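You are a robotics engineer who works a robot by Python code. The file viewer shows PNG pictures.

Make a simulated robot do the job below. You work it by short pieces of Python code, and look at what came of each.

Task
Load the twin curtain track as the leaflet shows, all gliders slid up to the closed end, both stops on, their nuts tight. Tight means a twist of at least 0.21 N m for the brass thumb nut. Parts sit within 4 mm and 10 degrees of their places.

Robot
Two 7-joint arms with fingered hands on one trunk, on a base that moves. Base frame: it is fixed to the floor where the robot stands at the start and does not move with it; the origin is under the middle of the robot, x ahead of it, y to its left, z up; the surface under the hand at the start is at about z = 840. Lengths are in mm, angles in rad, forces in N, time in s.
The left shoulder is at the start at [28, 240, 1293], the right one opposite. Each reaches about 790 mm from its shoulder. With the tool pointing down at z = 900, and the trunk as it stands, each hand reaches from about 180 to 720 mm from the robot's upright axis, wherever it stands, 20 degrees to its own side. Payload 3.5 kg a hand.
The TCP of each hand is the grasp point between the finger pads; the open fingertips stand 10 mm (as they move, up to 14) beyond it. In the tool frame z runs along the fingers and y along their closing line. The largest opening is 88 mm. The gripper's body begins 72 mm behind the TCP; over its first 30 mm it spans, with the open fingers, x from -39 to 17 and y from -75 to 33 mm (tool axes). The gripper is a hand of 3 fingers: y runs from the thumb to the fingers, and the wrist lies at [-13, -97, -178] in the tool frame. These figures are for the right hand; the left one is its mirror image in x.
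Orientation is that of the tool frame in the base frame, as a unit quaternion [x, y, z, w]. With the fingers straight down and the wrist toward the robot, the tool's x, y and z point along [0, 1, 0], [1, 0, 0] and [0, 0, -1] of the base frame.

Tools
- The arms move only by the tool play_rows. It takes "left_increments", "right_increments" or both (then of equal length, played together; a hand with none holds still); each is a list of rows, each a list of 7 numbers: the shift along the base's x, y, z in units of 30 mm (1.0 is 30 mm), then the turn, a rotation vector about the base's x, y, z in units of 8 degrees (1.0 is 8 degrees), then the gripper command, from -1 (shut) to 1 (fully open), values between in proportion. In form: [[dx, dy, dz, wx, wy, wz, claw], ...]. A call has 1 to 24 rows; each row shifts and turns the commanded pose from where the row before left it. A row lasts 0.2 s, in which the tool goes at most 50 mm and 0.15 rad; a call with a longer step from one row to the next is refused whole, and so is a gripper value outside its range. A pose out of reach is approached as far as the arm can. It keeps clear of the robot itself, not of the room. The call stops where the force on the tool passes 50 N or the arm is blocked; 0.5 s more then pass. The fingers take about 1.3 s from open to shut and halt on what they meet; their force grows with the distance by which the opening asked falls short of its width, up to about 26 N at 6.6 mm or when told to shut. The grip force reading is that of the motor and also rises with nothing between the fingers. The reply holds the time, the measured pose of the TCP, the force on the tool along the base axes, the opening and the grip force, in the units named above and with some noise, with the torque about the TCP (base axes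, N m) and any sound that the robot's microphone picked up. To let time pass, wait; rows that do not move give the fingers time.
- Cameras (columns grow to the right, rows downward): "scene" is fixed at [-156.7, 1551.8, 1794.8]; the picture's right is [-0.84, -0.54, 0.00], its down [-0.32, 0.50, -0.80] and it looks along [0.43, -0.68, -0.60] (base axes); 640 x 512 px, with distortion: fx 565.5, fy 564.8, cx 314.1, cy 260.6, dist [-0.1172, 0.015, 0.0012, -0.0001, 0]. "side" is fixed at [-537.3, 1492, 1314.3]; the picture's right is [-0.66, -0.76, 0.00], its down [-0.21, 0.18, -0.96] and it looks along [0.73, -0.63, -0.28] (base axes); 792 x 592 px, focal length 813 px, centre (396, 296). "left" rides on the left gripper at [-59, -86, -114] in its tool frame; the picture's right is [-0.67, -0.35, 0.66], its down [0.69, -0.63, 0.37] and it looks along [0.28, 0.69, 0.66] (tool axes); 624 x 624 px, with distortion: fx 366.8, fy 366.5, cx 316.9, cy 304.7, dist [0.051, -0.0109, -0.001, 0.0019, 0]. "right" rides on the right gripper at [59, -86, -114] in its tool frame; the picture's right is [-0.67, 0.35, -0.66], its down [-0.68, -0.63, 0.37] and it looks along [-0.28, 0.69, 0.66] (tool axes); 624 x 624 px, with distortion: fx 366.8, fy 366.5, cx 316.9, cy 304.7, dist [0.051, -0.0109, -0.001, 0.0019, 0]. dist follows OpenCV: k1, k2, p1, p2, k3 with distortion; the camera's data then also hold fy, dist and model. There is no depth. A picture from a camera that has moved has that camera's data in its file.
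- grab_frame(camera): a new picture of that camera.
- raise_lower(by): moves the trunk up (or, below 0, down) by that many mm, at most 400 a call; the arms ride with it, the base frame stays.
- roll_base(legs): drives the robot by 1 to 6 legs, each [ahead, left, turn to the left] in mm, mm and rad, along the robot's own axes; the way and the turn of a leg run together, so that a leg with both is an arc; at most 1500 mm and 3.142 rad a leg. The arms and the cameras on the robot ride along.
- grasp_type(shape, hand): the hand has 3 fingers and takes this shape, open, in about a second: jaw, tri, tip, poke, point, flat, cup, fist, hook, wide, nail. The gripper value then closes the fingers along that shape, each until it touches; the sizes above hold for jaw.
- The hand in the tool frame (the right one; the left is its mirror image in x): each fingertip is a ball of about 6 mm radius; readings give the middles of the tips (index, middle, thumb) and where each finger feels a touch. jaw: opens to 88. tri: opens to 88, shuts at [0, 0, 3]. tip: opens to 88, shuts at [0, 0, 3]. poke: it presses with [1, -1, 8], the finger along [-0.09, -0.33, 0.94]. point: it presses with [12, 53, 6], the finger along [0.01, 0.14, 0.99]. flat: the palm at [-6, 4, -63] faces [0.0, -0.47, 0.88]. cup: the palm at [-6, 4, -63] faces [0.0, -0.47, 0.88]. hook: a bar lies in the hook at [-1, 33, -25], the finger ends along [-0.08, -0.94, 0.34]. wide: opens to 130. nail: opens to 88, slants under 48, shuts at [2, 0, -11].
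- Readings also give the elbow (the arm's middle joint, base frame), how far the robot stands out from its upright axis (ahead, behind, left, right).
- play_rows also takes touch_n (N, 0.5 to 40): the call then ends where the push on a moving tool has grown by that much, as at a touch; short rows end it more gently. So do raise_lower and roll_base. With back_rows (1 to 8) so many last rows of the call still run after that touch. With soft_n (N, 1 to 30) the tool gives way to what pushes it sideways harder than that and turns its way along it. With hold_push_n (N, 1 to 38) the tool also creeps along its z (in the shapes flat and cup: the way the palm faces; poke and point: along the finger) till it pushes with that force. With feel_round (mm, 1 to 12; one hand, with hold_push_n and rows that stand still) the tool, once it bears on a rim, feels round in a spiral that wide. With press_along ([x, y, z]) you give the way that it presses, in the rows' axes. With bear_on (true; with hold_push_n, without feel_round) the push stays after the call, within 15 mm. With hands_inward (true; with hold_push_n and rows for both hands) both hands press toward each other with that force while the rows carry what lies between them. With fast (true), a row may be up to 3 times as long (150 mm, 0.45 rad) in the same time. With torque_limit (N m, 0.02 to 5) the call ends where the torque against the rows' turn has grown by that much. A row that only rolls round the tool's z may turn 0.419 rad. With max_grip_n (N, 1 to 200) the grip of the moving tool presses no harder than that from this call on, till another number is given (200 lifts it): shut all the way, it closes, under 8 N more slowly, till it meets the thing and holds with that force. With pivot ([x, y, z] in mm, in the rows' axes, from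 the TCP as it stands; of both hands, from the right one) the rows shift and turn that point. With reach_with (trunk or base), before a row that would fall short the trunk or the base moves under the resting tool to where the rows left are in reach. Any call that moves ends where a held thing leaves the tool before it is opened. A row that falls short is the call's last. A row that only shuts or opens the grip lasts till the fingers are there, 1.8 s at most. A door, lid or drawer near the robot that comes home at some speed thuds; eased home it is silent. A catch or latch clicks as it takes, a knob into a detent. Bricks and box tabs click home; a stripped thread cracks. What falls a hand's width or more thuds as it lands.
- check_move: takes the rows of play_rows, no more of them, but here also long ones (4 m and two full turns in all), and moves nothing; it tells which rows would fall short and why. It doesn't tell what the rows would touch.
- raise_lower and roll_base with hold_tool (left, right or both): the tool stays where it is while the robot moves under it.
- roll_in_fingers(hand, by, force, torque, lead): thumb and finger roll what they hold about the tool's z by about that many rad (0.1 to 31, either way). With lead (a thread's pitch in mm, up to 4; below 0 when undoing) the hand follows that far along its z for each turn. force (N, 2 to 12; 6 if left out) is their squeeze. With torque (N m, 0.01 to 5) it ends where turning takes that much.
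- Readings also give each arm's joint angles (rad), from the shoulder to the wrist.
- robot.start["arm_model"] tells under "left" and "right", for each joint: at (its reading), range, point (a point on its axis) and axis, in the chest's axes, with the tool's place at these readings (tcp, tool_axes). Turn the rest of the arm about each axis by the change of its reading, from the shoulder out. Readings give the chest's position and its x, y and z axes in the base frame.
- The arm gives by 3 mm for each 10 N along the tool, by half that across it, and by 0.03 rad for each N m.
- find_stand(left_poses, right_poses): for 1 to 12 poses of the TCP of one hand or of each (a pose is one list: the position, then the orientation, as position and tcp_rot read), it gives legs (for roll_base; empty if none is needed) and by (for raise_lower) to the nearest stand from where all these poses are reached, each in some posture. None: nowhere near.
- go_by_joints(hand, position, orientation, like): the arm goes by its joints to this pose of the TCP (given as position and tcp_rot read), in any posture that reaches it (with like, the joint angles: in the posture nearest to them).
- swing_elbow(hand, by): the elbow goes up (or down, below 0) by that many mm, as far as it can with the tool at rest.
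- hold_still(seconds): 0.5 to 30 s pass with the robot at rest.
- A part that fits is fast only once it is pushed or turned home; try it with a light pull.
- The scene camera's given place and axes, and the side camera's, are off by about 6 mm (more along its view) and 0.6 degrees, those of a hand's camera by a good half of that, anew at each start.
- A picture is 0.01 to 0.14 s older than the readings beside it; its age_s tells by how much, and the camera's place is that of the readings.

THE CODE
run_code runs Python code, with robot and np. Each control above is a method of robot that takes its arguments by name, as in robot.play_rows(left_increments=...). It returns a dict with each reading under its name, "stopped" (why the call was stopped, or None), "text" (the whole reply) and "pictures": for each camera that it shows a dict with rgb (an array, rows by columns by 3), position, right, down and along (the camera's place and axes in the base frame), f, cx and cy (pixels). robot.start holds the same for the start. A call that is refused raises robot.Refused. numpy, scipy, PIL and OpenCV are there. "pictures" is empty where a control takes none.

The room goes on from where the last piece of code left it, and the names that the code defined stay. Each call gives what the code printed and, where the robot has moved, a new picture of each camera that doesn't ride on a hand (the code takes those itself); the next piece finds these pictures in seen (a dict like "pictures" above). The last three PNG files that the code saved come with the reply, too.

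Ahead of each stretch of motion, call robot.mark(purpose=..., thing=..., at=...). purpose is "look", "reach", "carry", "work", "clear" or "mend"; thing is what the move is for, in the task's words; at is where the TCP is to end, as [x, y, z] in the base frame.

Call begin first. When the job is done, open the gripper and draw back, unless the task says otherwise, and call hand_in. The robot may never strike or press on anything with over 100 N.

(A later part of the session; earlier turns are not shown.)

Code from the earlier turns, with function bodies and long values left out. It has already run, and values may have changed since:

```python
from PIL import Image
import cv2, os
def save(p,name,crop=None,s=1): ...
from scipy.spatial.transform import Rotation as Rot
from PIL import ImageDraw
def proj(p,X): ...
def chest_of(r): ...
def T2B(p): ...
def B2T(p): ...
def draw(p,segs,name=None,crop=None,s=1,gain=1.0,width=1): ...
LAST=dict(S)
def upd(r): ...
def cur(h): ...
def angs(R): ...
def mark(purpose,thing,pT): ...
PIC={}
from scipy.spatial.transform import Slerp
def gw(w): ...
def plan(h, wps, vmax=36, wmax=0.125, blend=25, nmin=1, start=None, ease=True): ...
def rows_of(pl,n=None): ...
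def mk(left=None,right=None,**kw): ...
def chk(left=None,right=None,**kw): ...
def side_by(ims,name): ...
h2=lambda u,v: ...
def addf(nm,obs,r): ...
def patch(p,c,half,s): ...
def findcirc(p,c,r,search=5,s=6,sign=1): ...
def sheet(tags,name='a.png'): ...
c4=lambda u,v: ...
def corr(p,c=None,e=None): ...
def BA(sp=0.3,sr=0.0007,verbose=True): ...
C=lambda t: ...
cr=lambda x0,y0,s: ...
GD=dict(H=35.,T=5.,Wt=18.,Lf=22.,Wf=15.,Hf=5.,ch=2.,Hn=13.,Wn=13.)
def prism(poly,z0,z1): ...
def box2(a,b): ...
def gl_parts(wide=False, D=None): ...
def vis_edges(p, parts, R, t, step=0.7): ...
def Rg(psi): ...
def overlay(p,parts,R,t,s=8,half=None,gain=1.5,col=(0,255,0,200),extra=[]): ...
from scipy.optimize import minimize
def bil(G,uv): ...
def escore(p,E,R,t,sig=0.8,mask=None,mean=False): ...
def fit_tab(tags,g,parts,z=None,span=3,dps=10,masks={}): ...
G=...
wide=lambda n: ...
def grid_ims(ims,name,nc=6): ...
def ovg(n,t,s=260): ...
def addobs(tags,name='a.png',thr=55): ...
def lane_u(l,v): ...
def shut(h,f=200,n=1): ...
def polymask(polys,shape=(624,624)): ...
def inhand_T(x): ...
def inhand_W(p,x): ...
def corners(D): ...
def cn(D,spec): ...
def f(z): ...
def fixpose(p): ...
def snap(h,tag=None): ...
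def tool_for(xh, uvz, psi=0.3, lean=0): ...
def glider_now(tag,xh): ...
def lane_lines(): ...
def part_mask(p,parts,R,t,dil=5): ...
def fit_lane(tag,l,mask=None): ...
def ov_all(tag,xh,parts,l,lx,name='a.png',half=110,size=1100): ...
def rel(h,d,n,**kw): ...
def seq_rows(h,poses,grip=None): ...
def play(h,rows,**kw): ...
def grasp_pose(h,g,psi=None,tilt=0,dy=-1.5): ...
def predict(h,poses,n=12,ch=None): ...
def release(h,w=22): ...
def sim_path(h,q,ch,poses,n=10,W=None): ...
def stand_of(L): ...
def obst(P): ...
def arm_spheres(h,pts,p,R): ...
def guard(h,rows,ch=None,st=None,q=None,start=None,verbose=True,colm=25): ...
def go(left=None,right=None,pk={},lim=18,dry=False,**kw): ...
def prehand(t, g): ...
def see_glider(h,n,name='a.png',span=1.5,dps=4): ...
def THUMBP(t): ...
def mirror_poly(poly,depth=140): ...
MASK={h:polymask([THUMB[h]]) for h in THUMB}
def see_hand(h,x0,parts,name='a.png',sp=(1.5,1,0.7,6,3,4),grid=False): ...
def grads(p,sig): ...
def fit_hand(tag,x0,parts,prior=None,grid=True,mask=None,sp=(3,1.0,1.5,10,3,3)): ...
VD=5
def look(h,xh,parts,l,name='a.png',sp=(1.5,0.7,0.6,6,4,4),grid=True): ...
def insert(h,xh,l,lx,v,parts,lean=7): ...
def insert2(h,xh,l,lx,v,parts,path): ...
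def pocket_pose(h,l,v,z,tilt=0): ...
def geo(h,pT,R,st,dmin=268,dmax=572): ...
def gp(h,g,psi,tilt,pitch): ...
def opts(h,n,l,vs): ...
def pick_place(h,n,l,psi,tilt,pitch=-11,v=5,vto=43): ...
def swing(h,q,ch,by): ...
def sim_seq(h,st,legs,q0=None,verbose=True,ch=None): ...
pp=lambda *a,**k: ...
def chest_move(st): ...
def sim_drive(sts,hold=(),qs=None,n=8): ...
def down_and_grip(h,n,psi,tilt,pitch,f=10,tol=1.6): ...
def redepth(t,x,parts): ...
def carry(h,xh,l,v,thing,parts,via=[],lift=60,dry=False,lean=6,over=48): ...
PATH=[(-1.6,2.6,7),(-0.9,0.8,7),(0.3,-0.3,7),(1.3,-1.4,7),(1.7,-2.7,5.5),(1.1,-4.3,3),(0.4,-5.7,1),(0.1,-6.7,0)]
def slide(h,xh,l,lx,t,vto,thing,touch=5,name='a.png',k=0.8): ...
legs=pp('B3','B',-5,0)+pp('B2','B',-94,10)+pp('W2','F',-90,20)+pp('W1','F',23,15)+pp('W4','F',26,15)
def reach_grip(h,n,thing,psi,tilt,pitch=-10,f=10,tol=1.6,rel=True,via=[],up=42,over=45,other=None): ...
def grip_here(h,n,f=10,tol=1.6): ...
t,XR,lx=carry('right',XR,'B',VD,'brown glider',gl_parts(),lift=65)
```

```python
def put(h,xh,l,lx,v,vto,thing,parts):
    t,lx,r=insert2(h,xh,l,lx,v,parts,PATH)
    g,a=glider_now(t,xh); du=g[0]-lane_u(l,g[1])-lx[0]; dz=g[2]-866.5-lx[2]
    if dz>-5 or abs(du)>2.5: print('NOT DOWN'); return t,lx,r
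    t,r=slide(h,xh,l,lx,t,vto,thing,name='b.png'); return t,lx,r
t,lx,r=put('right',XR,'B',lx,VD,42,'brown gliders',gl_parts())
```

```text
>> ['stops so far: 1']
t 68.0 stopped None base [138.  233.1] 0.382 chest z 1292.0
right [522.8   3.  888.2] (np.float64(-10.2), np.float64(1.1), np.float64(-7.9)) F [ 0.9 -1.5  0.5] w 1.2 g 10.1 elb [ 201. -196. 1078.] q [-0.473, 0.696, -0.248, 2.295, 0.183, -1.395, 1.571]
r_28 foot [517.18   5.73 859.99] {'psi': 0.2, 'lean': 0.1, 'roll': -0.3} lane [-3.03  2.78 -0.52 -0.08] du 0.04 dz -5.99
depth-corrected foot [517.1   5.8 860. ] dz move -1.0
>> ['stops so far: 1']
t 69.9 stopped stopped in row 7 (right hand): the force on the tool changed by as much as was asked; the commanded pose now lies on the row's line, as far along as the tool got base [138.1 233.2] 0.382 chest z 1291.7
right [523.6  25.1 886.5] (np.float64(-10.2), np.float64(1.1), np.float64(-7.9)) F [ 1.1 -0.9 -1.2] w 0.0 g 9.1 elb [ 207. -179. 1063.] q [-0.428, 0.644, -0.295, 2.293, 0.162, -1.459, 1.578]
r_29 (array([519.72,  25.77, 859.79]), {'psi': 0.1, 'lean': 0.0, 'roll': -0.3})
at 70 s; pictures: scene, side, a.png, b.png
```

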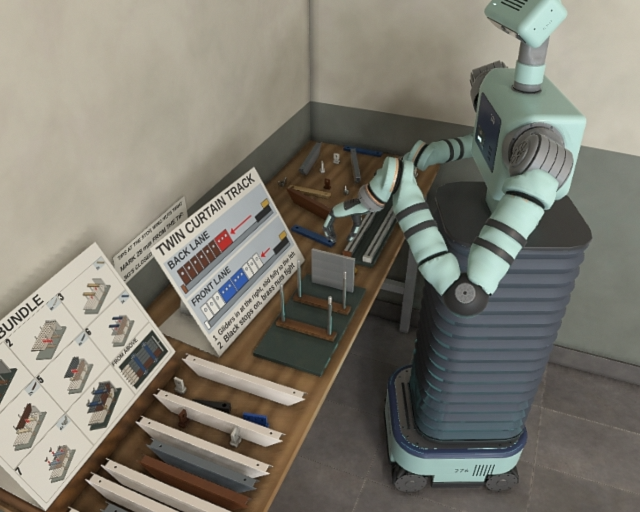

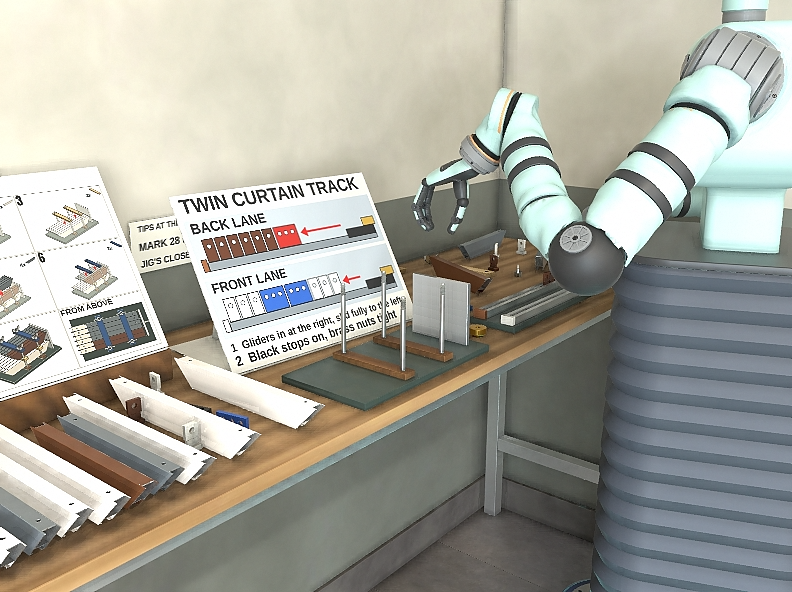

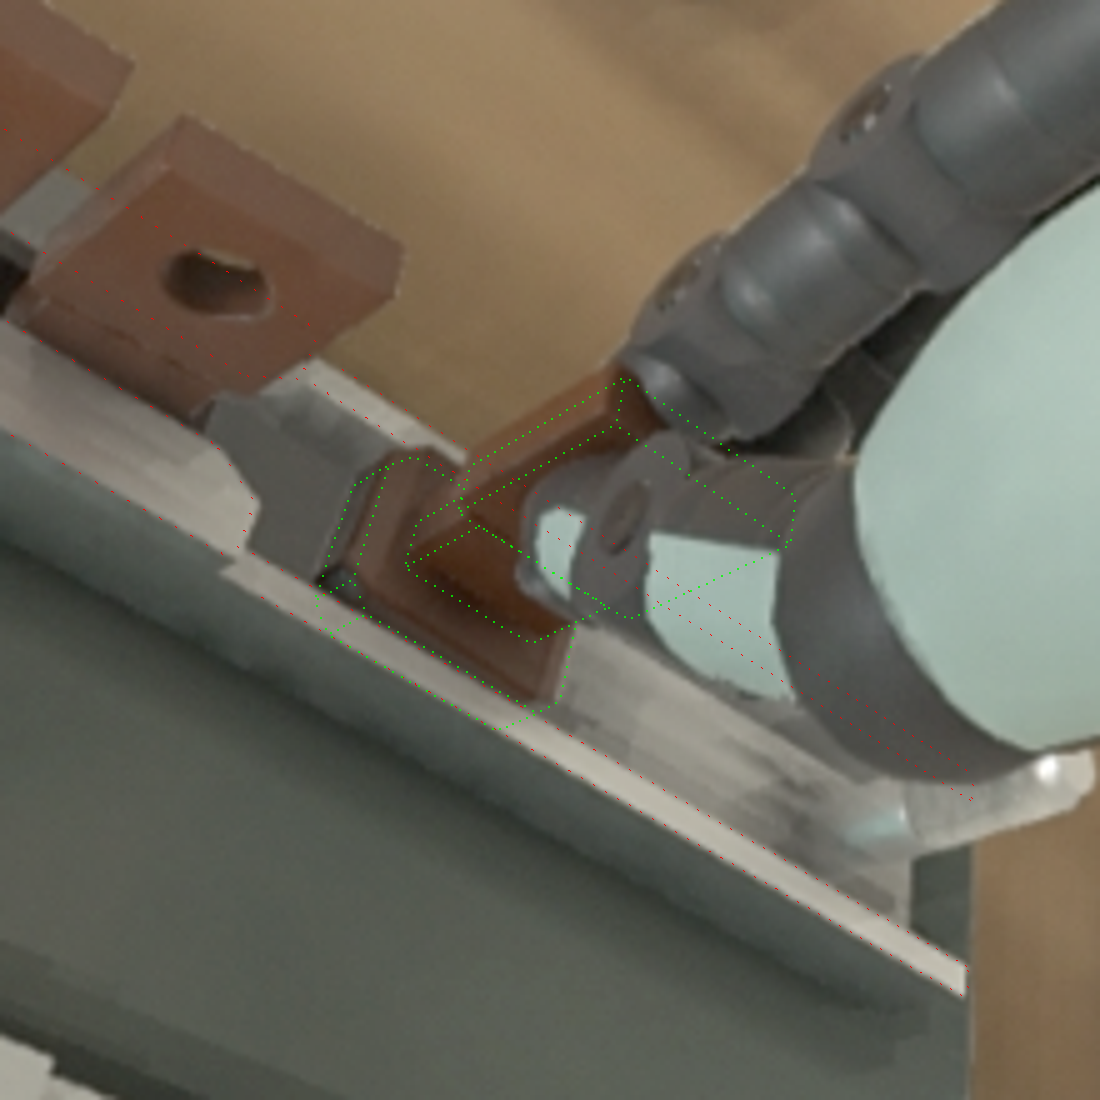

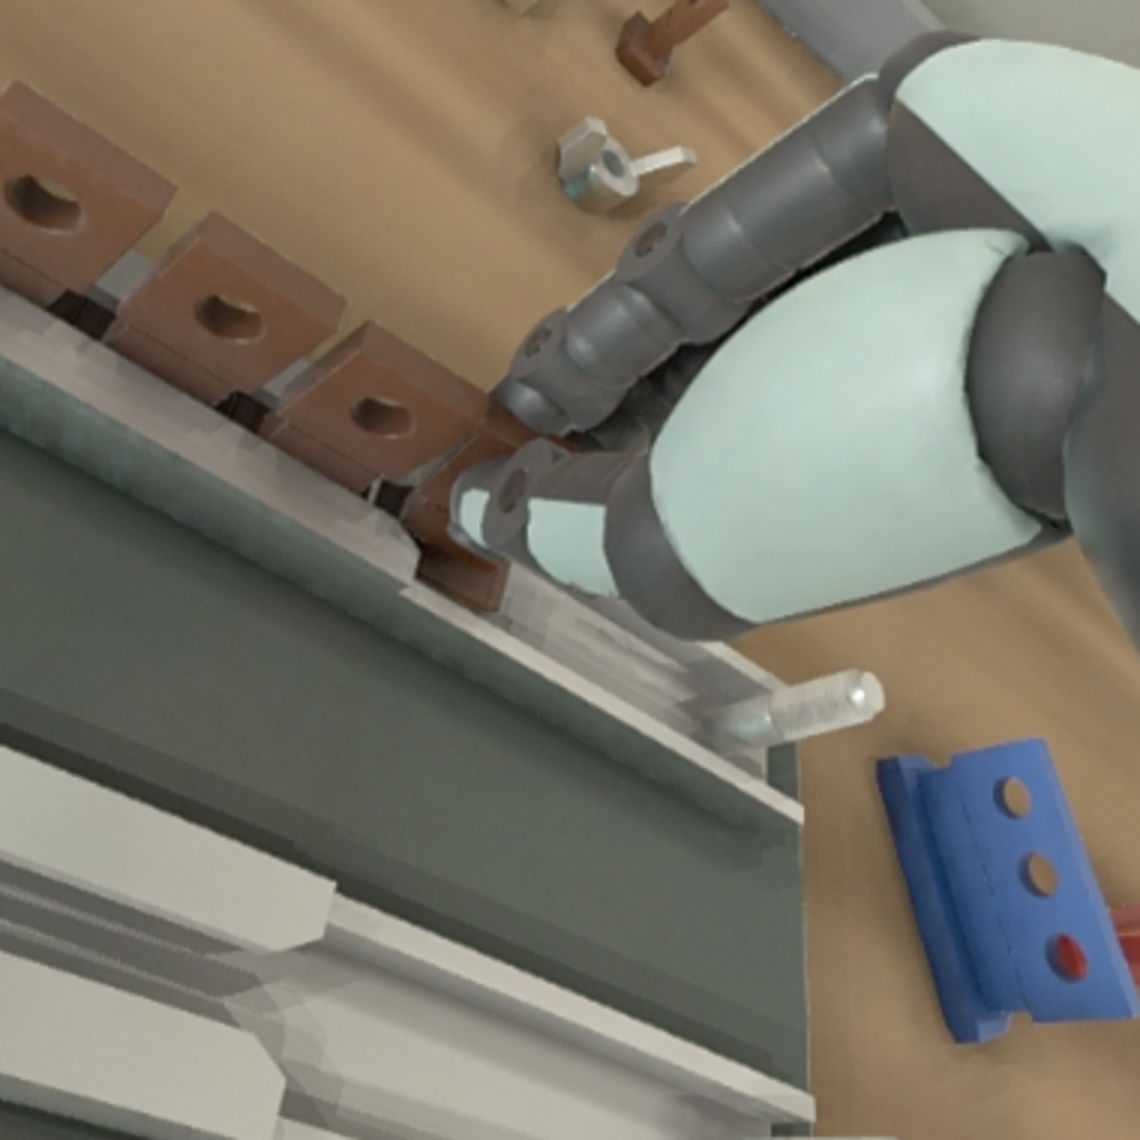

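```python
def near_mask(t,l,lx):
    parts=[prism([(-8.5,26.2),(-11.5,26.2),(-11.5,-62.5),(-8.5,-62.5)],850,866.5),prism([(-3.5,200),(-11.5,200),(-11.5,26.2),(-6.2,26.2),(-3.5,31)],866.5,869.2),prism([(-8.5,200),(-11.5,200),(-11.5,26.2),(-8.5,26.2)],850,866.5)]
    p=C(t); m=np.zeros((624,624),np.uint8); R=Rg(0.3+lx[3]); tt=T2B([lane_u(l,0)+lx[0],lx[1],lx[2]])
    for V,F in parts:
        V=V.copy(); V[:,1]=np.clip(V[:,1],-50,110); cv2.fillConvexPoly(m,cv2.convexHull(np.round(proj(p,V@R.T+tt)).astype(np.int32)),1)
    return cv2.dilate(m,np.ones((5,5),np.uint8))==0
def fit_in_lane(t,xh,l,lx,parts,name='a.png'):
    p=C(t); m=MASK[p['hand']]&near_mask(t,l,lx); g0,a0=glider_now(t,xh)
    def RTf(z): return Rg(0.3+z[3])@Rot.from_euler('yx',[z[4],-z[5]],degrees=True).as_matrix(),T2B([lane_u(l,z[1])+lx[0]+z[0],z[1],866.5+lx[2]+z[2]])
    z0=np.array([0,g0[1],g0[2]-866.5-lx[2],0,a0['lean'],a0['roll']]); sp=np.array([0.25,4,4,1.5,4,6]); res=[]
    E=vis_edges(p,parts,*RTf(z0),step=0.5); f=lambda z,sig:-escore(p,E,*RTf(z),sig,m,True)+0.006*(((z-z0)/sp)**2).sum()
    cand=sorted([z0+[0,a,b,0,c,d] for a in (-3,-1.5,0,1.5,3) for b in (-2,-1,0,1,2,3) for c in (-4,0,4) for d in (-8,-4,0,4,8)],key=lambda z:f(z,1.5))
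    for z in cand[:3]:
        for sig in (1.3,0.8): z=minimize(f,z,args=(sig,),method='Nelder-Mead',options=dict(initial_simplex=np.vstack([z,z+np.diag([.2,.5,.5,1,1.5,1.5])]),xatol=0.03,fatol=2e-4,maxfev=700)).x
        res.append((f(z,0.8),z))
    s,z=min(res,key=lambda r:r[0]); R,tt=RTf(z); Rl=p['R'].T@R; tl=p['R'].T@(tt-p['tcp'])
    x=np.r_[tl+Rl@np.array([0,0,GD['H']-9]),np.degrees(Rot.from_matrix(Rl@np.array([[0,1,0],[1,0,0],[0,0,-1.]])).as_rotvec())]
    print('in lane: du %.1f v %.1f dz %.1f yaw %.1f lean %.1f roll %.1f'%(z[0],z[1]-lx[1],*z[2:]),'score %.2f'%-s,'inhand',x.round(1))
    if name: ov_all(t,x,parts,l,lx,name)
    return x,z
lx28=fit_lane('r_28','B',part_mask(C('r_28'),gl_parts(),*inhand_W(C('r_28'),XR)))[0]
fit_in_lane('r_28',XR,'B',lx28,gl_parts(),'a.png')
lx=fit_lane(t,'B',part_mask(C(t),gl_parts(),*inhand_W(C(t),XR)))[0]; print(lx)
x,z=fit_in_lane(t,XR,'B',lx,gl_parts(),'b.png'); print(LAST['right_touch'],LAST['right_fingertips'])
```

```text
in lane: du 0.3 v 4.0 dz -4.0 yaw -1.1 lean -2.3 roll 2.0 score 3.90 inhand [ 1.9 -5.  -0.5  5.6 -2.2 -9.4]
[-0.76794115  2.7217749   0.34554767 -0.13505254]
in lane: du -0.0 v 18.8 dz -5.7 yaw 0.7 lean -0.4 roll 10.2 score 4.01 inhand [  0.4  -4.7   0.6   6.7 -10.5 -11.8]
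[[4.2, 1.1, 2.0], [-10.5, 2.6, 3.8], [0.6, -3.7, 0.7]] [[4.1, 1.4, 3.4], [-8.4, 5.4, 3.1], [0.1, -6.4, 2.2]]
at 70 s; pictures: a.png, b.png
```

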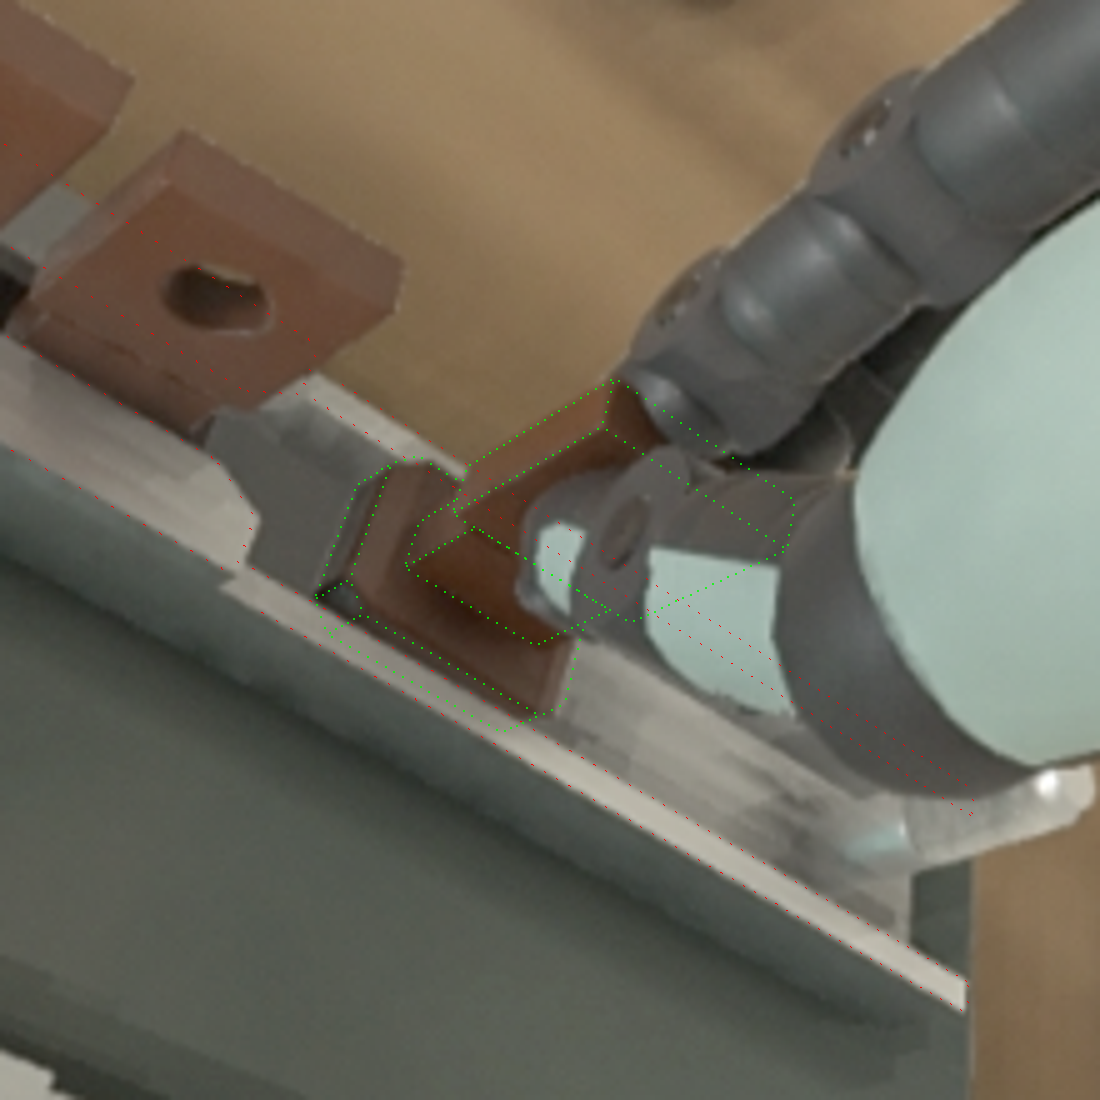

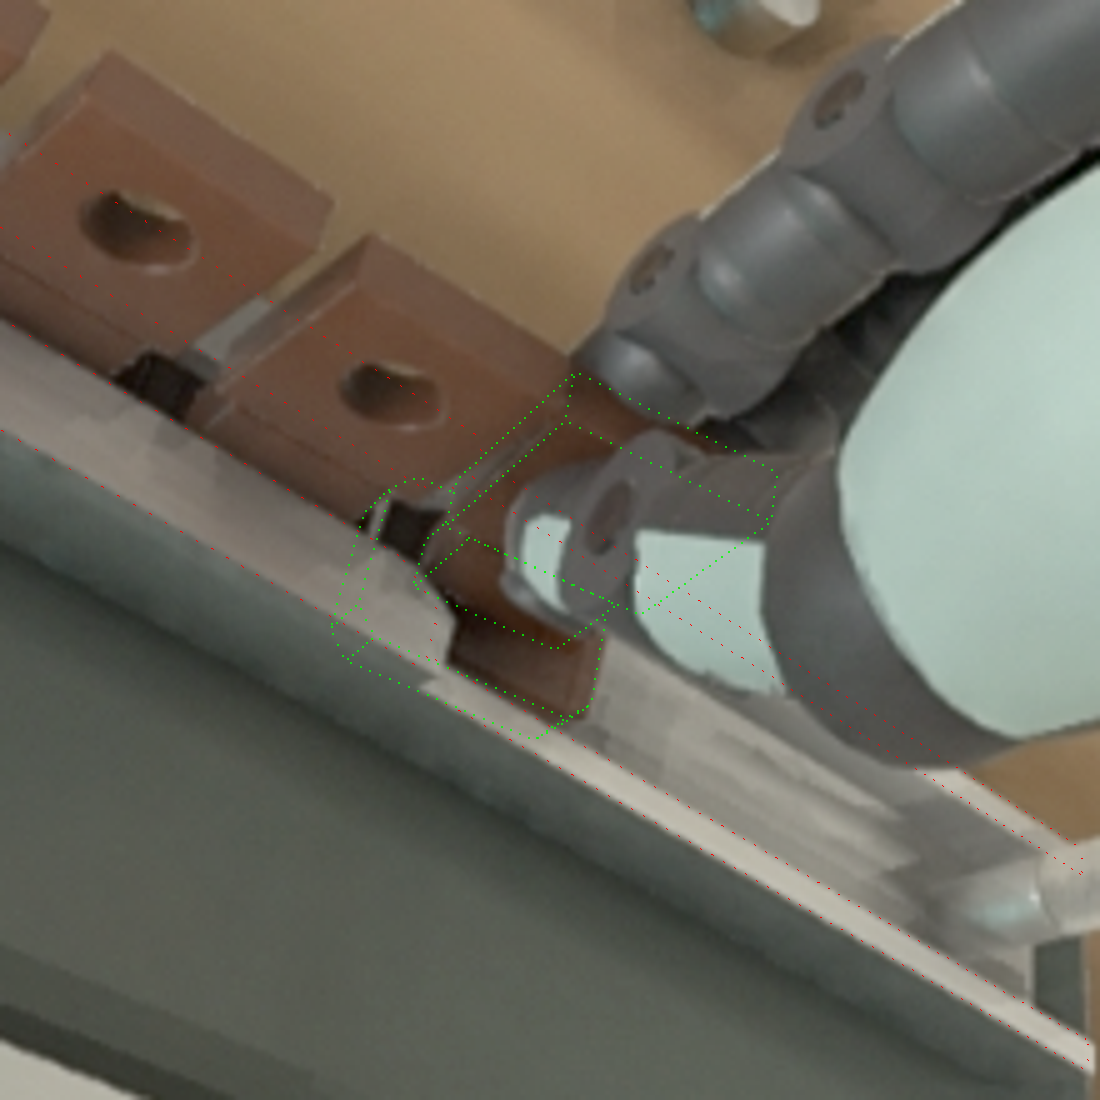

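```python
XR=x
def settle_slide(h,x,z,l,lx,vto,thing,touch=5,name='b.png',dzt=-6.8):
    v0=z[1]; n0=int(np.clip(np.ceil(max(abs(z[5]),abs(z[4]))/3.5),1,3)); p0,R0=cur(h)
    pe,Re=tool_for(x,[lane_u(l,v0+1)+lx[0],v0+1,866.5+lx[2]+dzt],psi=0.3+lx[3]+z[3])
    sl=Slerp([0,1],Rot.from_matrix([R0,Re])); ps=[(B2T(p0)+(pe-B2T(p0))*s,sl(s).as_matrix()) for s in np.linspace(0,1,n0+1)[1:]]
    dv=vto+lx[1]-v0-1; n=int(np.ceil(dv/5)); ps+=[(pe+np.array([-0.0052,1,0])*dv*(i+1)/n,Re) for i in range(n)]
    mark('work',thing,ps[-1][0]); rows=seq_rows(h,ps); nc=int(np.ceil(len(rows)/24)); sz=int(np.ceil(len(rows)/nc))
    for i in range(0,len(rows),sz):
        r=play(h,rows[i:i+sz],touch_n=touch)
        if r['stopped']: break
    t=snap(h); print(t,glider_now(t,x)); draw(C(t),[],name,(130,220,510,600),3,1.5); return t,r
t,r=settle_slide('right',XR,z,'B',lx,42,'brown gliders')
```

```text
>> ['stops so far: 1']
t 71.7 stopped stopped in row 7 (right hand): the force on the tool changed by as much as was asked; the commanded pose now lies on the row's line, as far along as the tool got base [138.  233.1] 0.382 chest z 1291.7
right [524.2  28.3 886.3] (np.float64(-11.5), np.float64(10.9), np.float64(-5.6)) F [ 0.8 -3.1 -2. ] w 0.5 g 9.1 elb [ 196. -197. 1078.] q [-0.482, 0.693, -0.232, 2.283, 0.225, -1.25, 1.599]
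r_30 (array([518.74,  28.21, 858.51]), {'psi': 0.7, 'lean': -0.1, 'roll': 0.2})
at 72 s; pictures: scene, side, b.png
```

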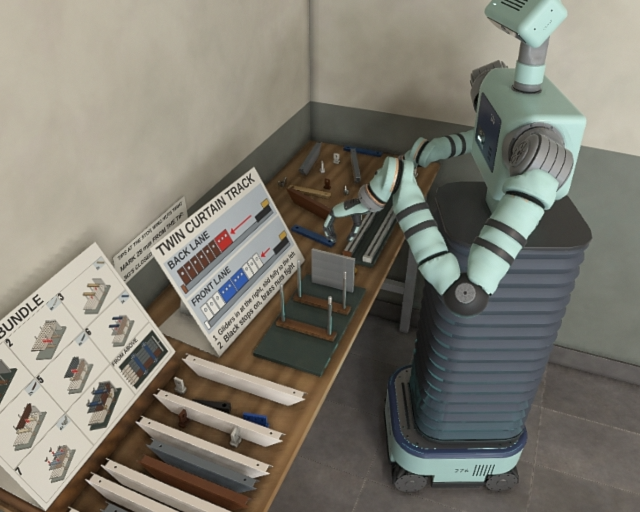

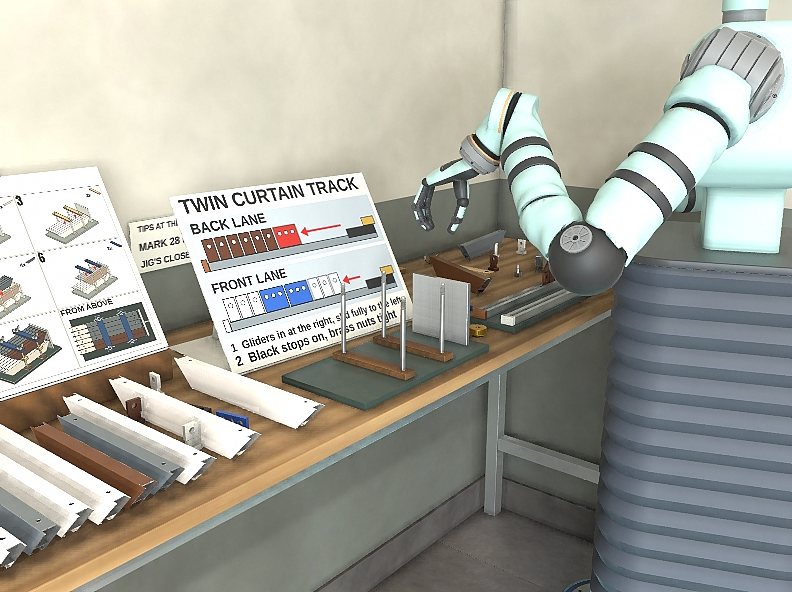

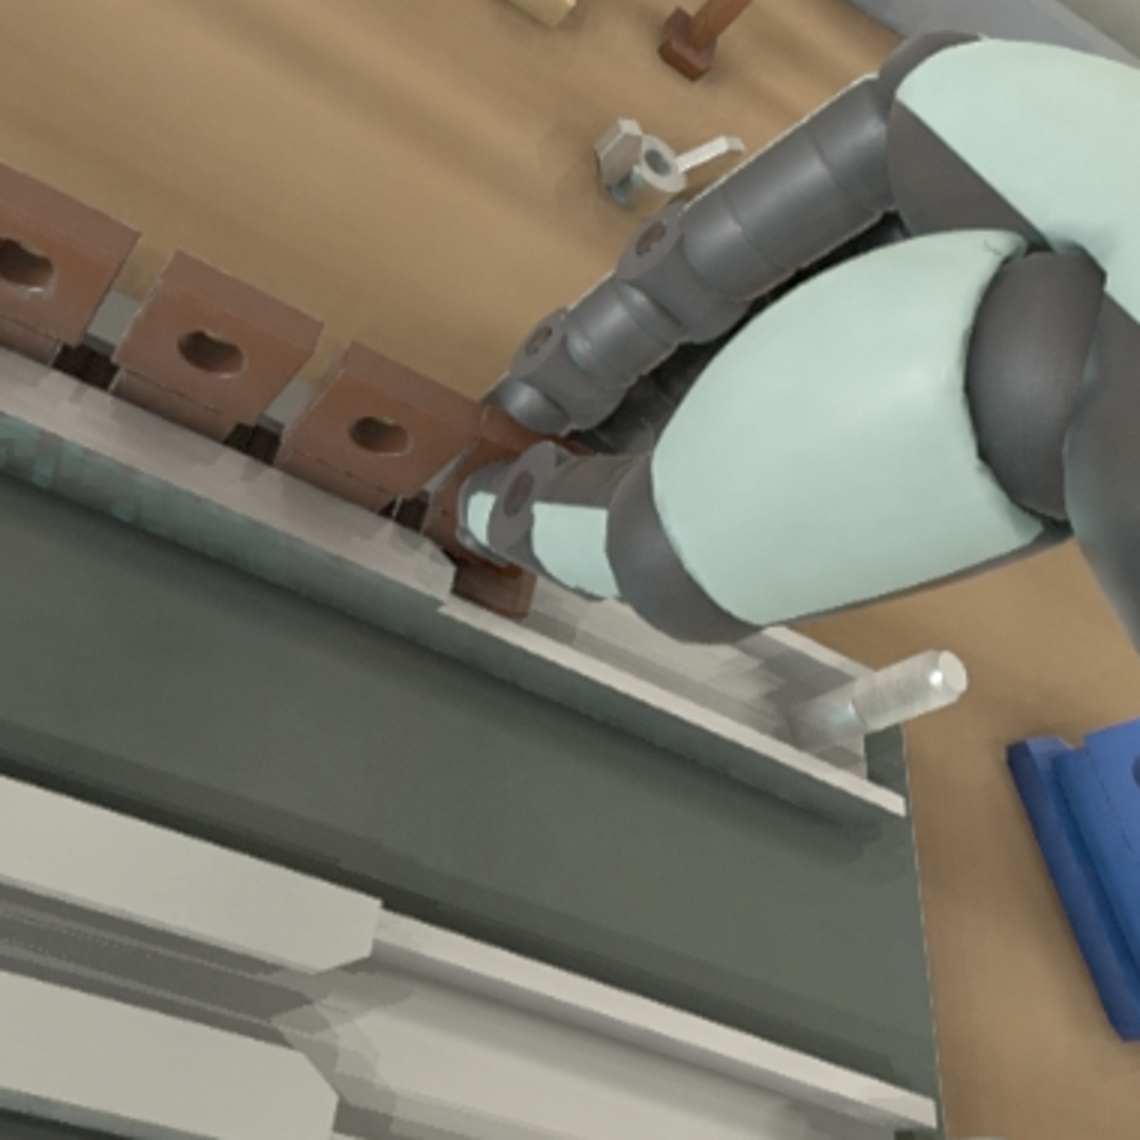

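```python
lx=fit_lane(t,'B',part_mask(C(t),gl_parts(),*inhand_W(C(t),XR)))[0]; print(lx)
x,z=fit_in_lane(t,XR,'B',lx,gl_parts(),'b.png'); print(LAST['right_touch'],LAST['right_fingertips'],LAST['right_wrist_torque'])
draw(C(t),[],'a.png',(200,310,350,450),9,1.9)
# side view of the lane's mid plane
def sideview(t,u,vr,zr,s=10,gain=1.7):
    vs=vr[1]-np.arange(int((vr[1]-vr[0])*s))/s; zs=zr[1]-np.arange(int((zr[1]-zr[0])*s))/s; V,Z=np.meshgrid(vs,zs)
    uv=proj(C(t),T2B(np.stack([u-0.0052*V,V,Z],-1))).astype(np.float32); a=cv2.remap(PIC[t]['rgb'],uv[...,0],uv[...,1],cv2.INTER_CUBIC)
    im=Image.fromarray((255*(a/255.)**(1/gain)).astype(np.uint8)); d=ImageDraw.Draw(im,'RGBA')
    for zz in range(int(np.ceil(zr[0]/10))*10,int(zr[1]),10): d.line([(0,(zr[1]-zz)*s),(im.width,(zr[1]-zz)*s)],fill=(0,255,255,40)); d.text((2,(zr[1]-zz)*s),str(zz),fill='yellow')
    for vv in range(int(np.ceil(vr[0]/10))*10,int(vr[1]),10): d.line([((vr[1]-vv)*s,0),((vr[1]-vv)*s,im.height)],fill=(0,255,255,40)); d.text(((vr[1]-vv)*s+2,2),str(vv),fill='yellow')
    return im
sideview(t,520.2+lx[0]-2.3,(-10,120),(850,905),11).save('c.png')
```

```text
[-1.96463775  2.30261117 -0.24539692 -0.15831539]
in lane: du -0.2 v 21.6 dz -7.8 yaw 2.5 lean 2.1 roll 6.7 score 4.28 inhand [ -0.8  -4.5   0.6   8.3 -17.1 -14. ]
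[[3.9, 0.7, 1.9], [-10.6, 2.0, 1.4], [-0.8, -3.6, 0.8]] [[4.1, 1.4, 3.4], [-10.1, 6.6, 3.2], [-0.5, -5.7, 1.5]] [-0.01, -0.07, 0.01]
at 72 s; pictures: b.png, a.png, c.png
```

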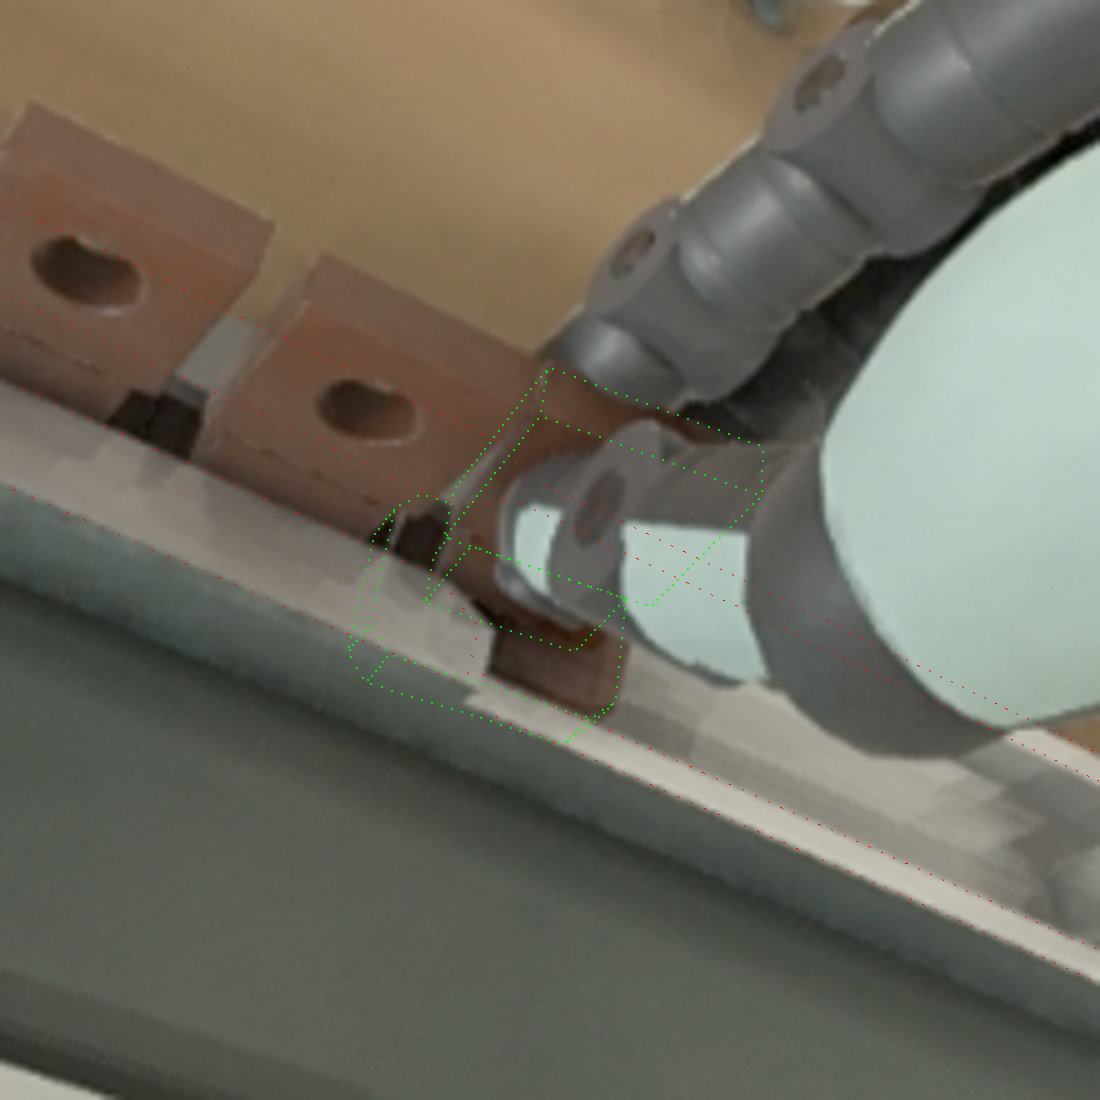

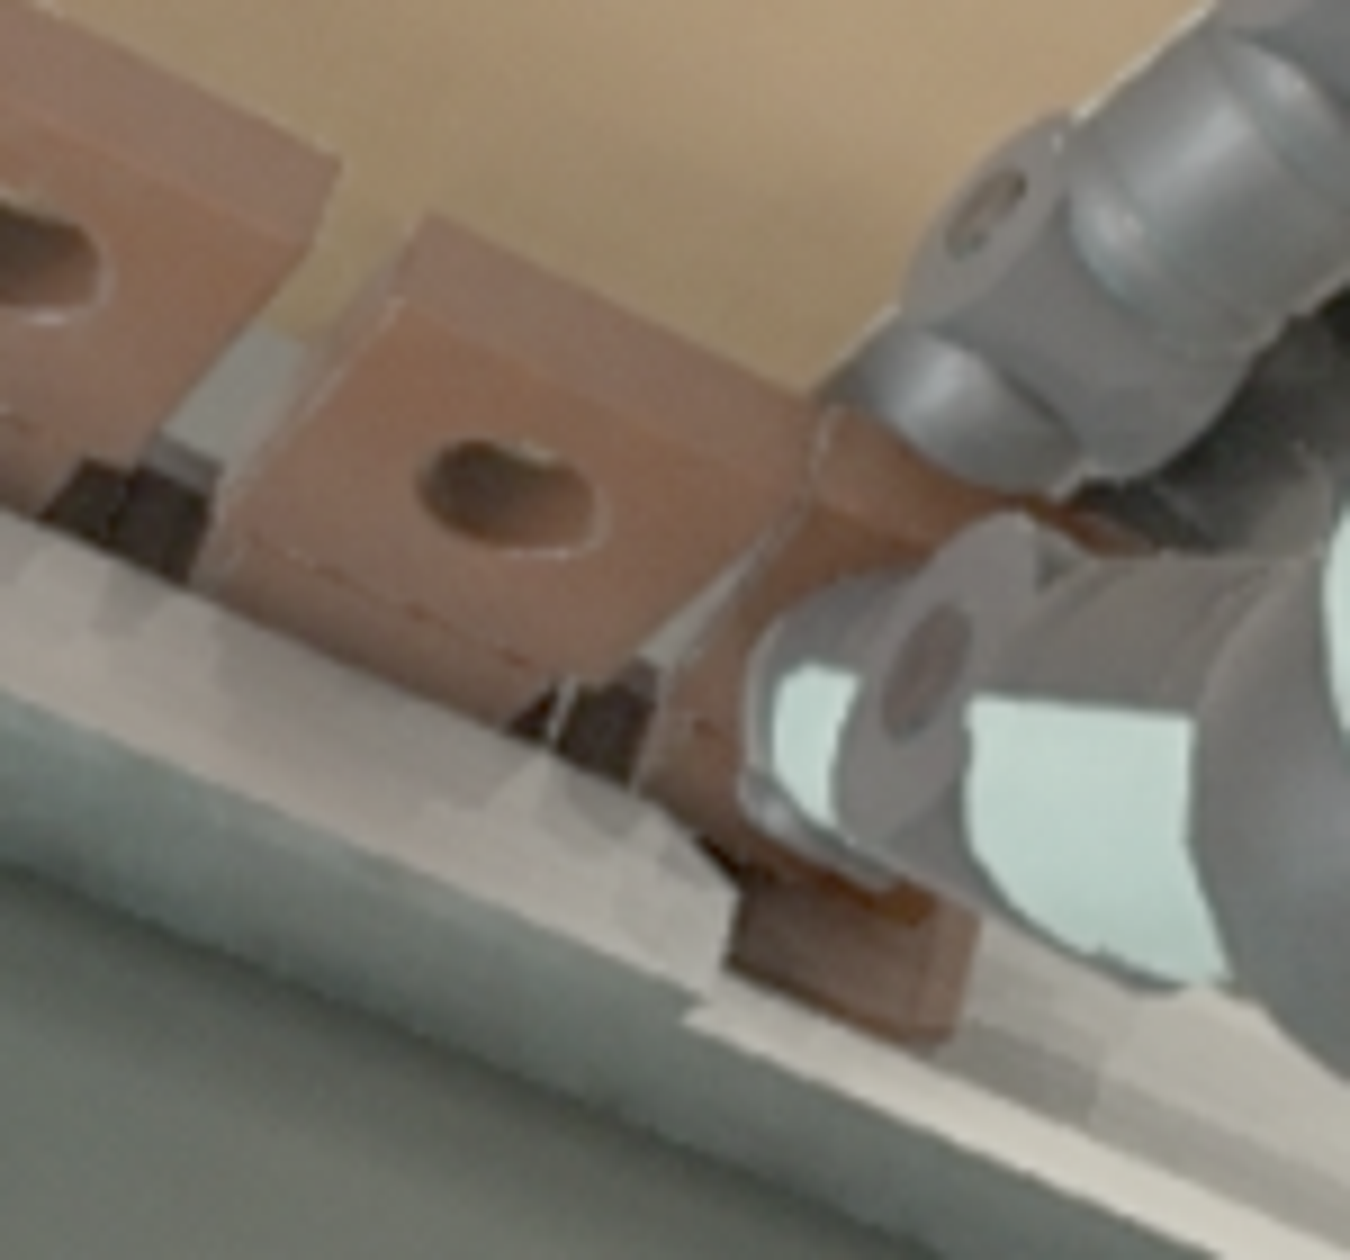

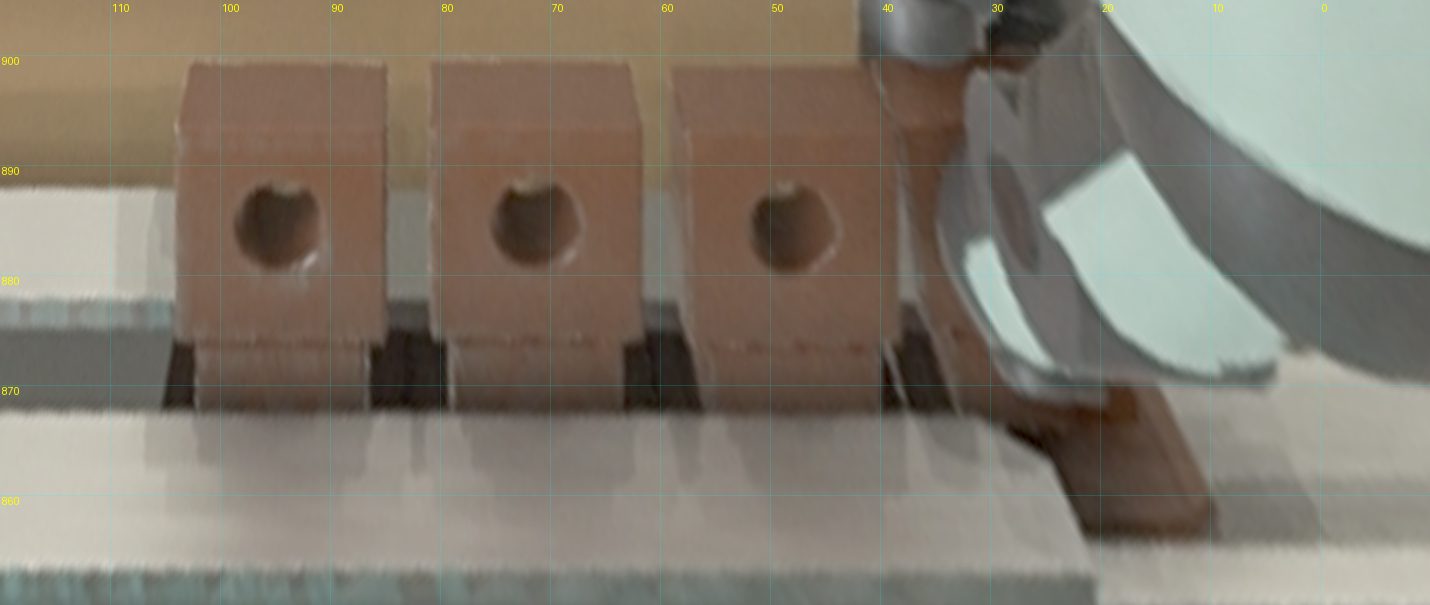

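```python
XR=x; p0,R0=cur('right')
pe,Re=tool_for(x,[lane_u('B',20)+lx[0],z[1]-1.2,866.5+lx[2]-8.9],psi=0.3+lx[3]+1)
print(pe-B2T(p0),angs(Re))
sl=Slerp([0,1],Rot.from_matrix([R0,Re])); ps=[(B2T(p0)+(pe-B2T(p0))*s,sl(s).as_matrix()) for s in (1/3,2/3,1)]
mark('mend','wedged brown glider',pe)
play('right',seq_rows('right',ps))
t=snap('right'); lx=fit_lane(t,'B',part_mask(C(t),gl_parts(),*inhand_W(C(t),XR)))[0]; print(lx)
x,z=fit_in_lane(t,XR,'B',lx,gl_parts(),'b.png'); print(LAST['right_touch'],LAST['right_fingertips'],LAST['right_wrist_torque'])
sideview(t,520.2+lx[0]-2.3,(-10,120),(850,905),11).save('c.png')
```

```text
[-0.66825318 -4.5938342  -0.77213112] (np.float64(-13.9), np.float64(18.0), np.float64(-6.0))
>> ['stops so far: 1']
t 72.8 stopped None base [138.1 233.2] 0.382 chest z 1291.7
right [522.6  23.5 884.7] (np.float64(-13.5), np.float64(17.9), np.float64(-5.6)) F [ 2.2 -0.3  0. ] w 0.6 g 9.8 elb [ 184. -205. 1090.] q [-0.545, 0.71, -0.19, 2.26, 0.19, -1.054, 1.623]
[-0.99822451  2.82713538  0.14984164 -0.08224219]
in lane: du 0.1 v 18.6 dz -4.7 yaw -0.3 lean -5.2 roll -6.4 score 4.49 inhand [ -6.5  -4.1  -3.6   3.3 -10.2 -12.4]
[[3.5, 0.5, 2.3], [-9.7, 2.9, 2.3], [-0.4, -4.5, 1.4]] [[4.1, 1.4, 3.4], [-10.1, 6.6, 3.2], [-0.5, -5.7, 1.5]] [0.01, -0.04, 0.05]
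at 73 s; pictures: scene, side, b.png, c.png
```

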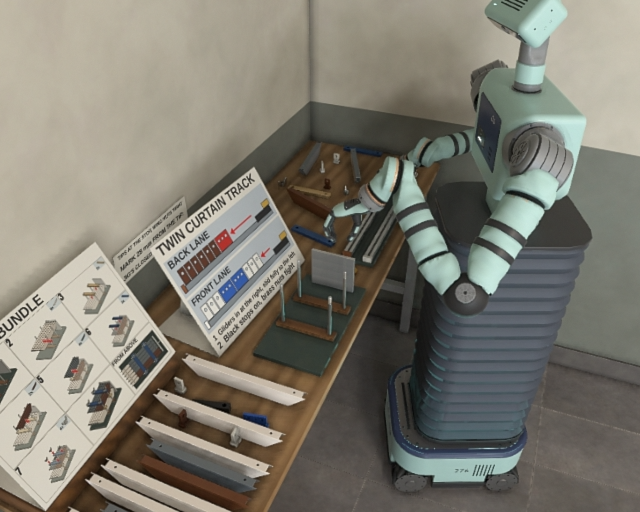

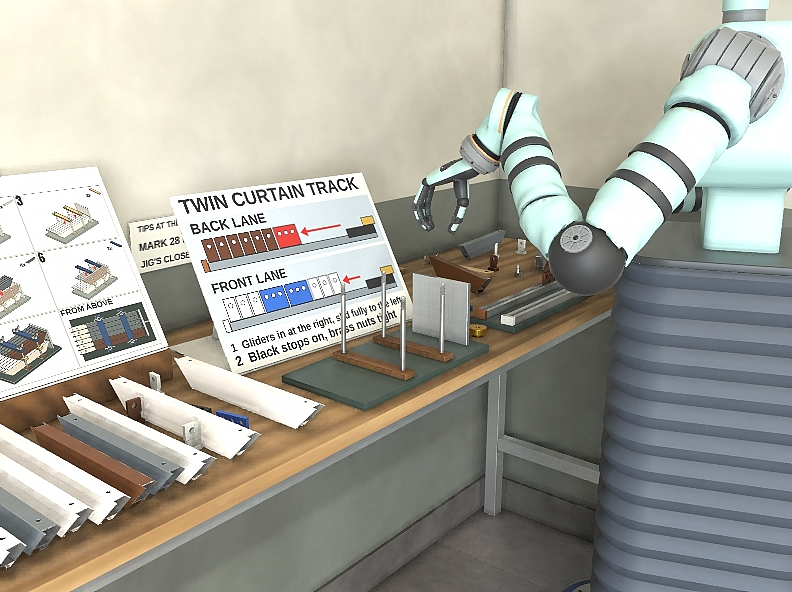

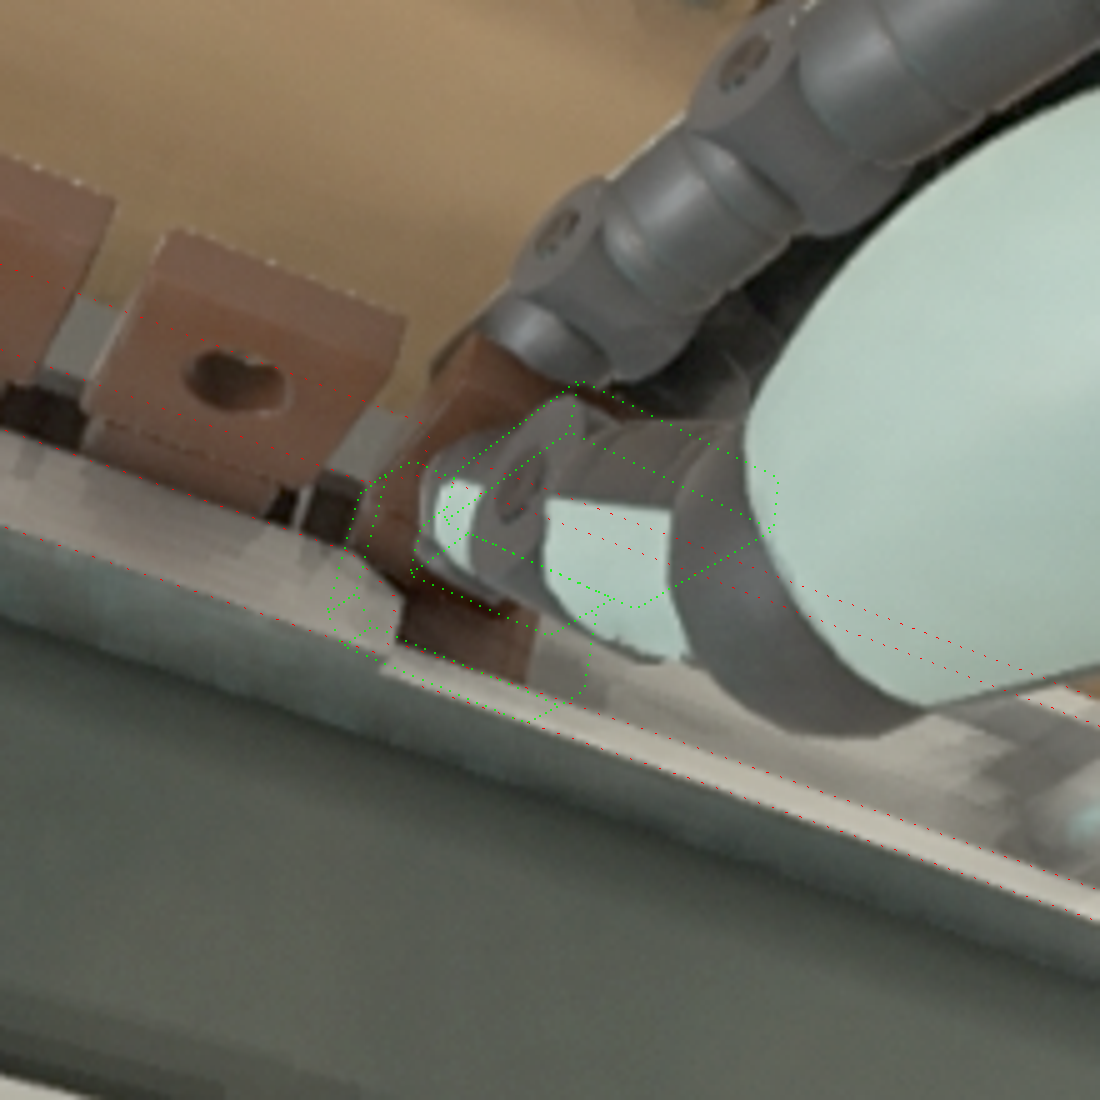

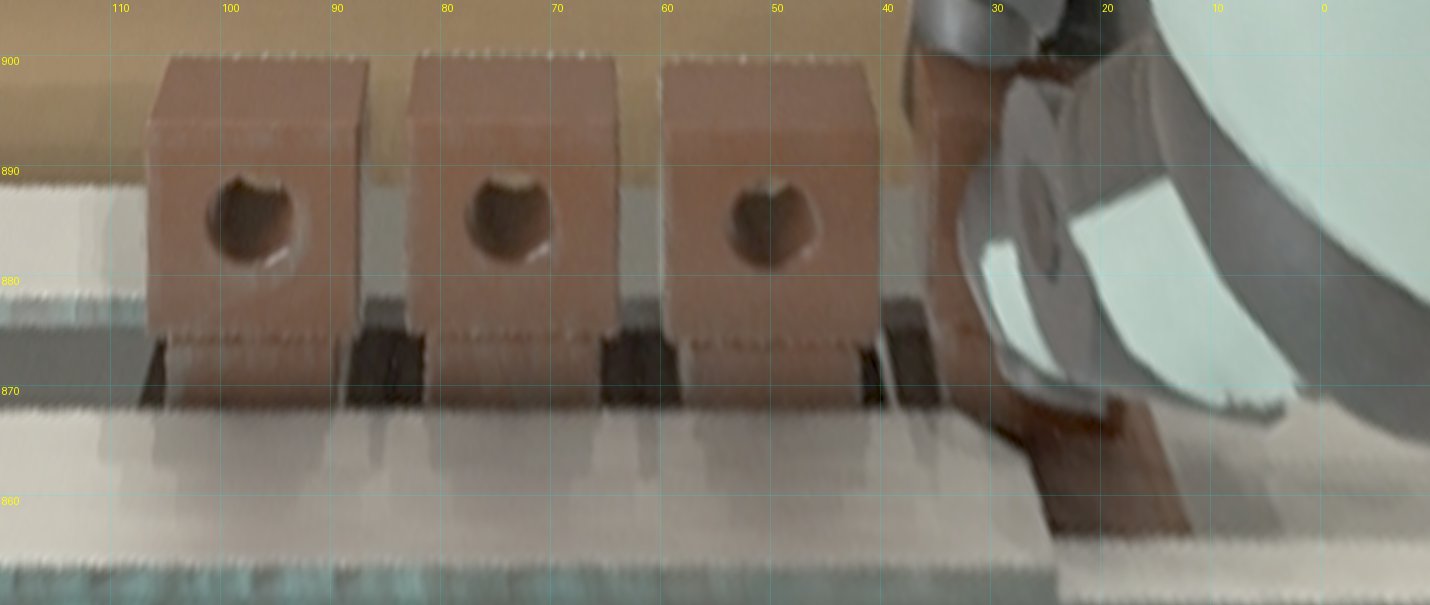

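```python
p0,R0=cur('right'); p0=B2T(p0)
ps=[(p0+d,R0) for d in ([0.7,1,-0.5],[0.8,5,-0.5],[0.8,10,-0.5],[0.8,15,-0.5],[0.8,19,-0.5])]
mark('work','brown gliders',ps[-1][0])
play('right',seq_rows('right',ps),touch_n=5)
t=snap('right'); sideview(t,520.2+lx[0]-2.3,(-10,140),(850,905),9).save('c.png'); save(PIC[t],'a.png',None,1.5)
```

```text
>> ['stops so far: 1']
t 74.1 stopped None base [138.  233.1] 0.382 chest z 1291.7
right [522.9  42.6 884.4] (np.float64(-13.5), np.float64(17.8), np.float64(-5.8)) F [ 1.  -1.2  0.4] w 1.3 g 10.5 elb [ 189. -192. 1078.] q [-0.504, 0.654, -0.227, 2.267, 0.173, -1.119, 1.62]
at 74 s; pictures: scene, side, c.png, a.png
```

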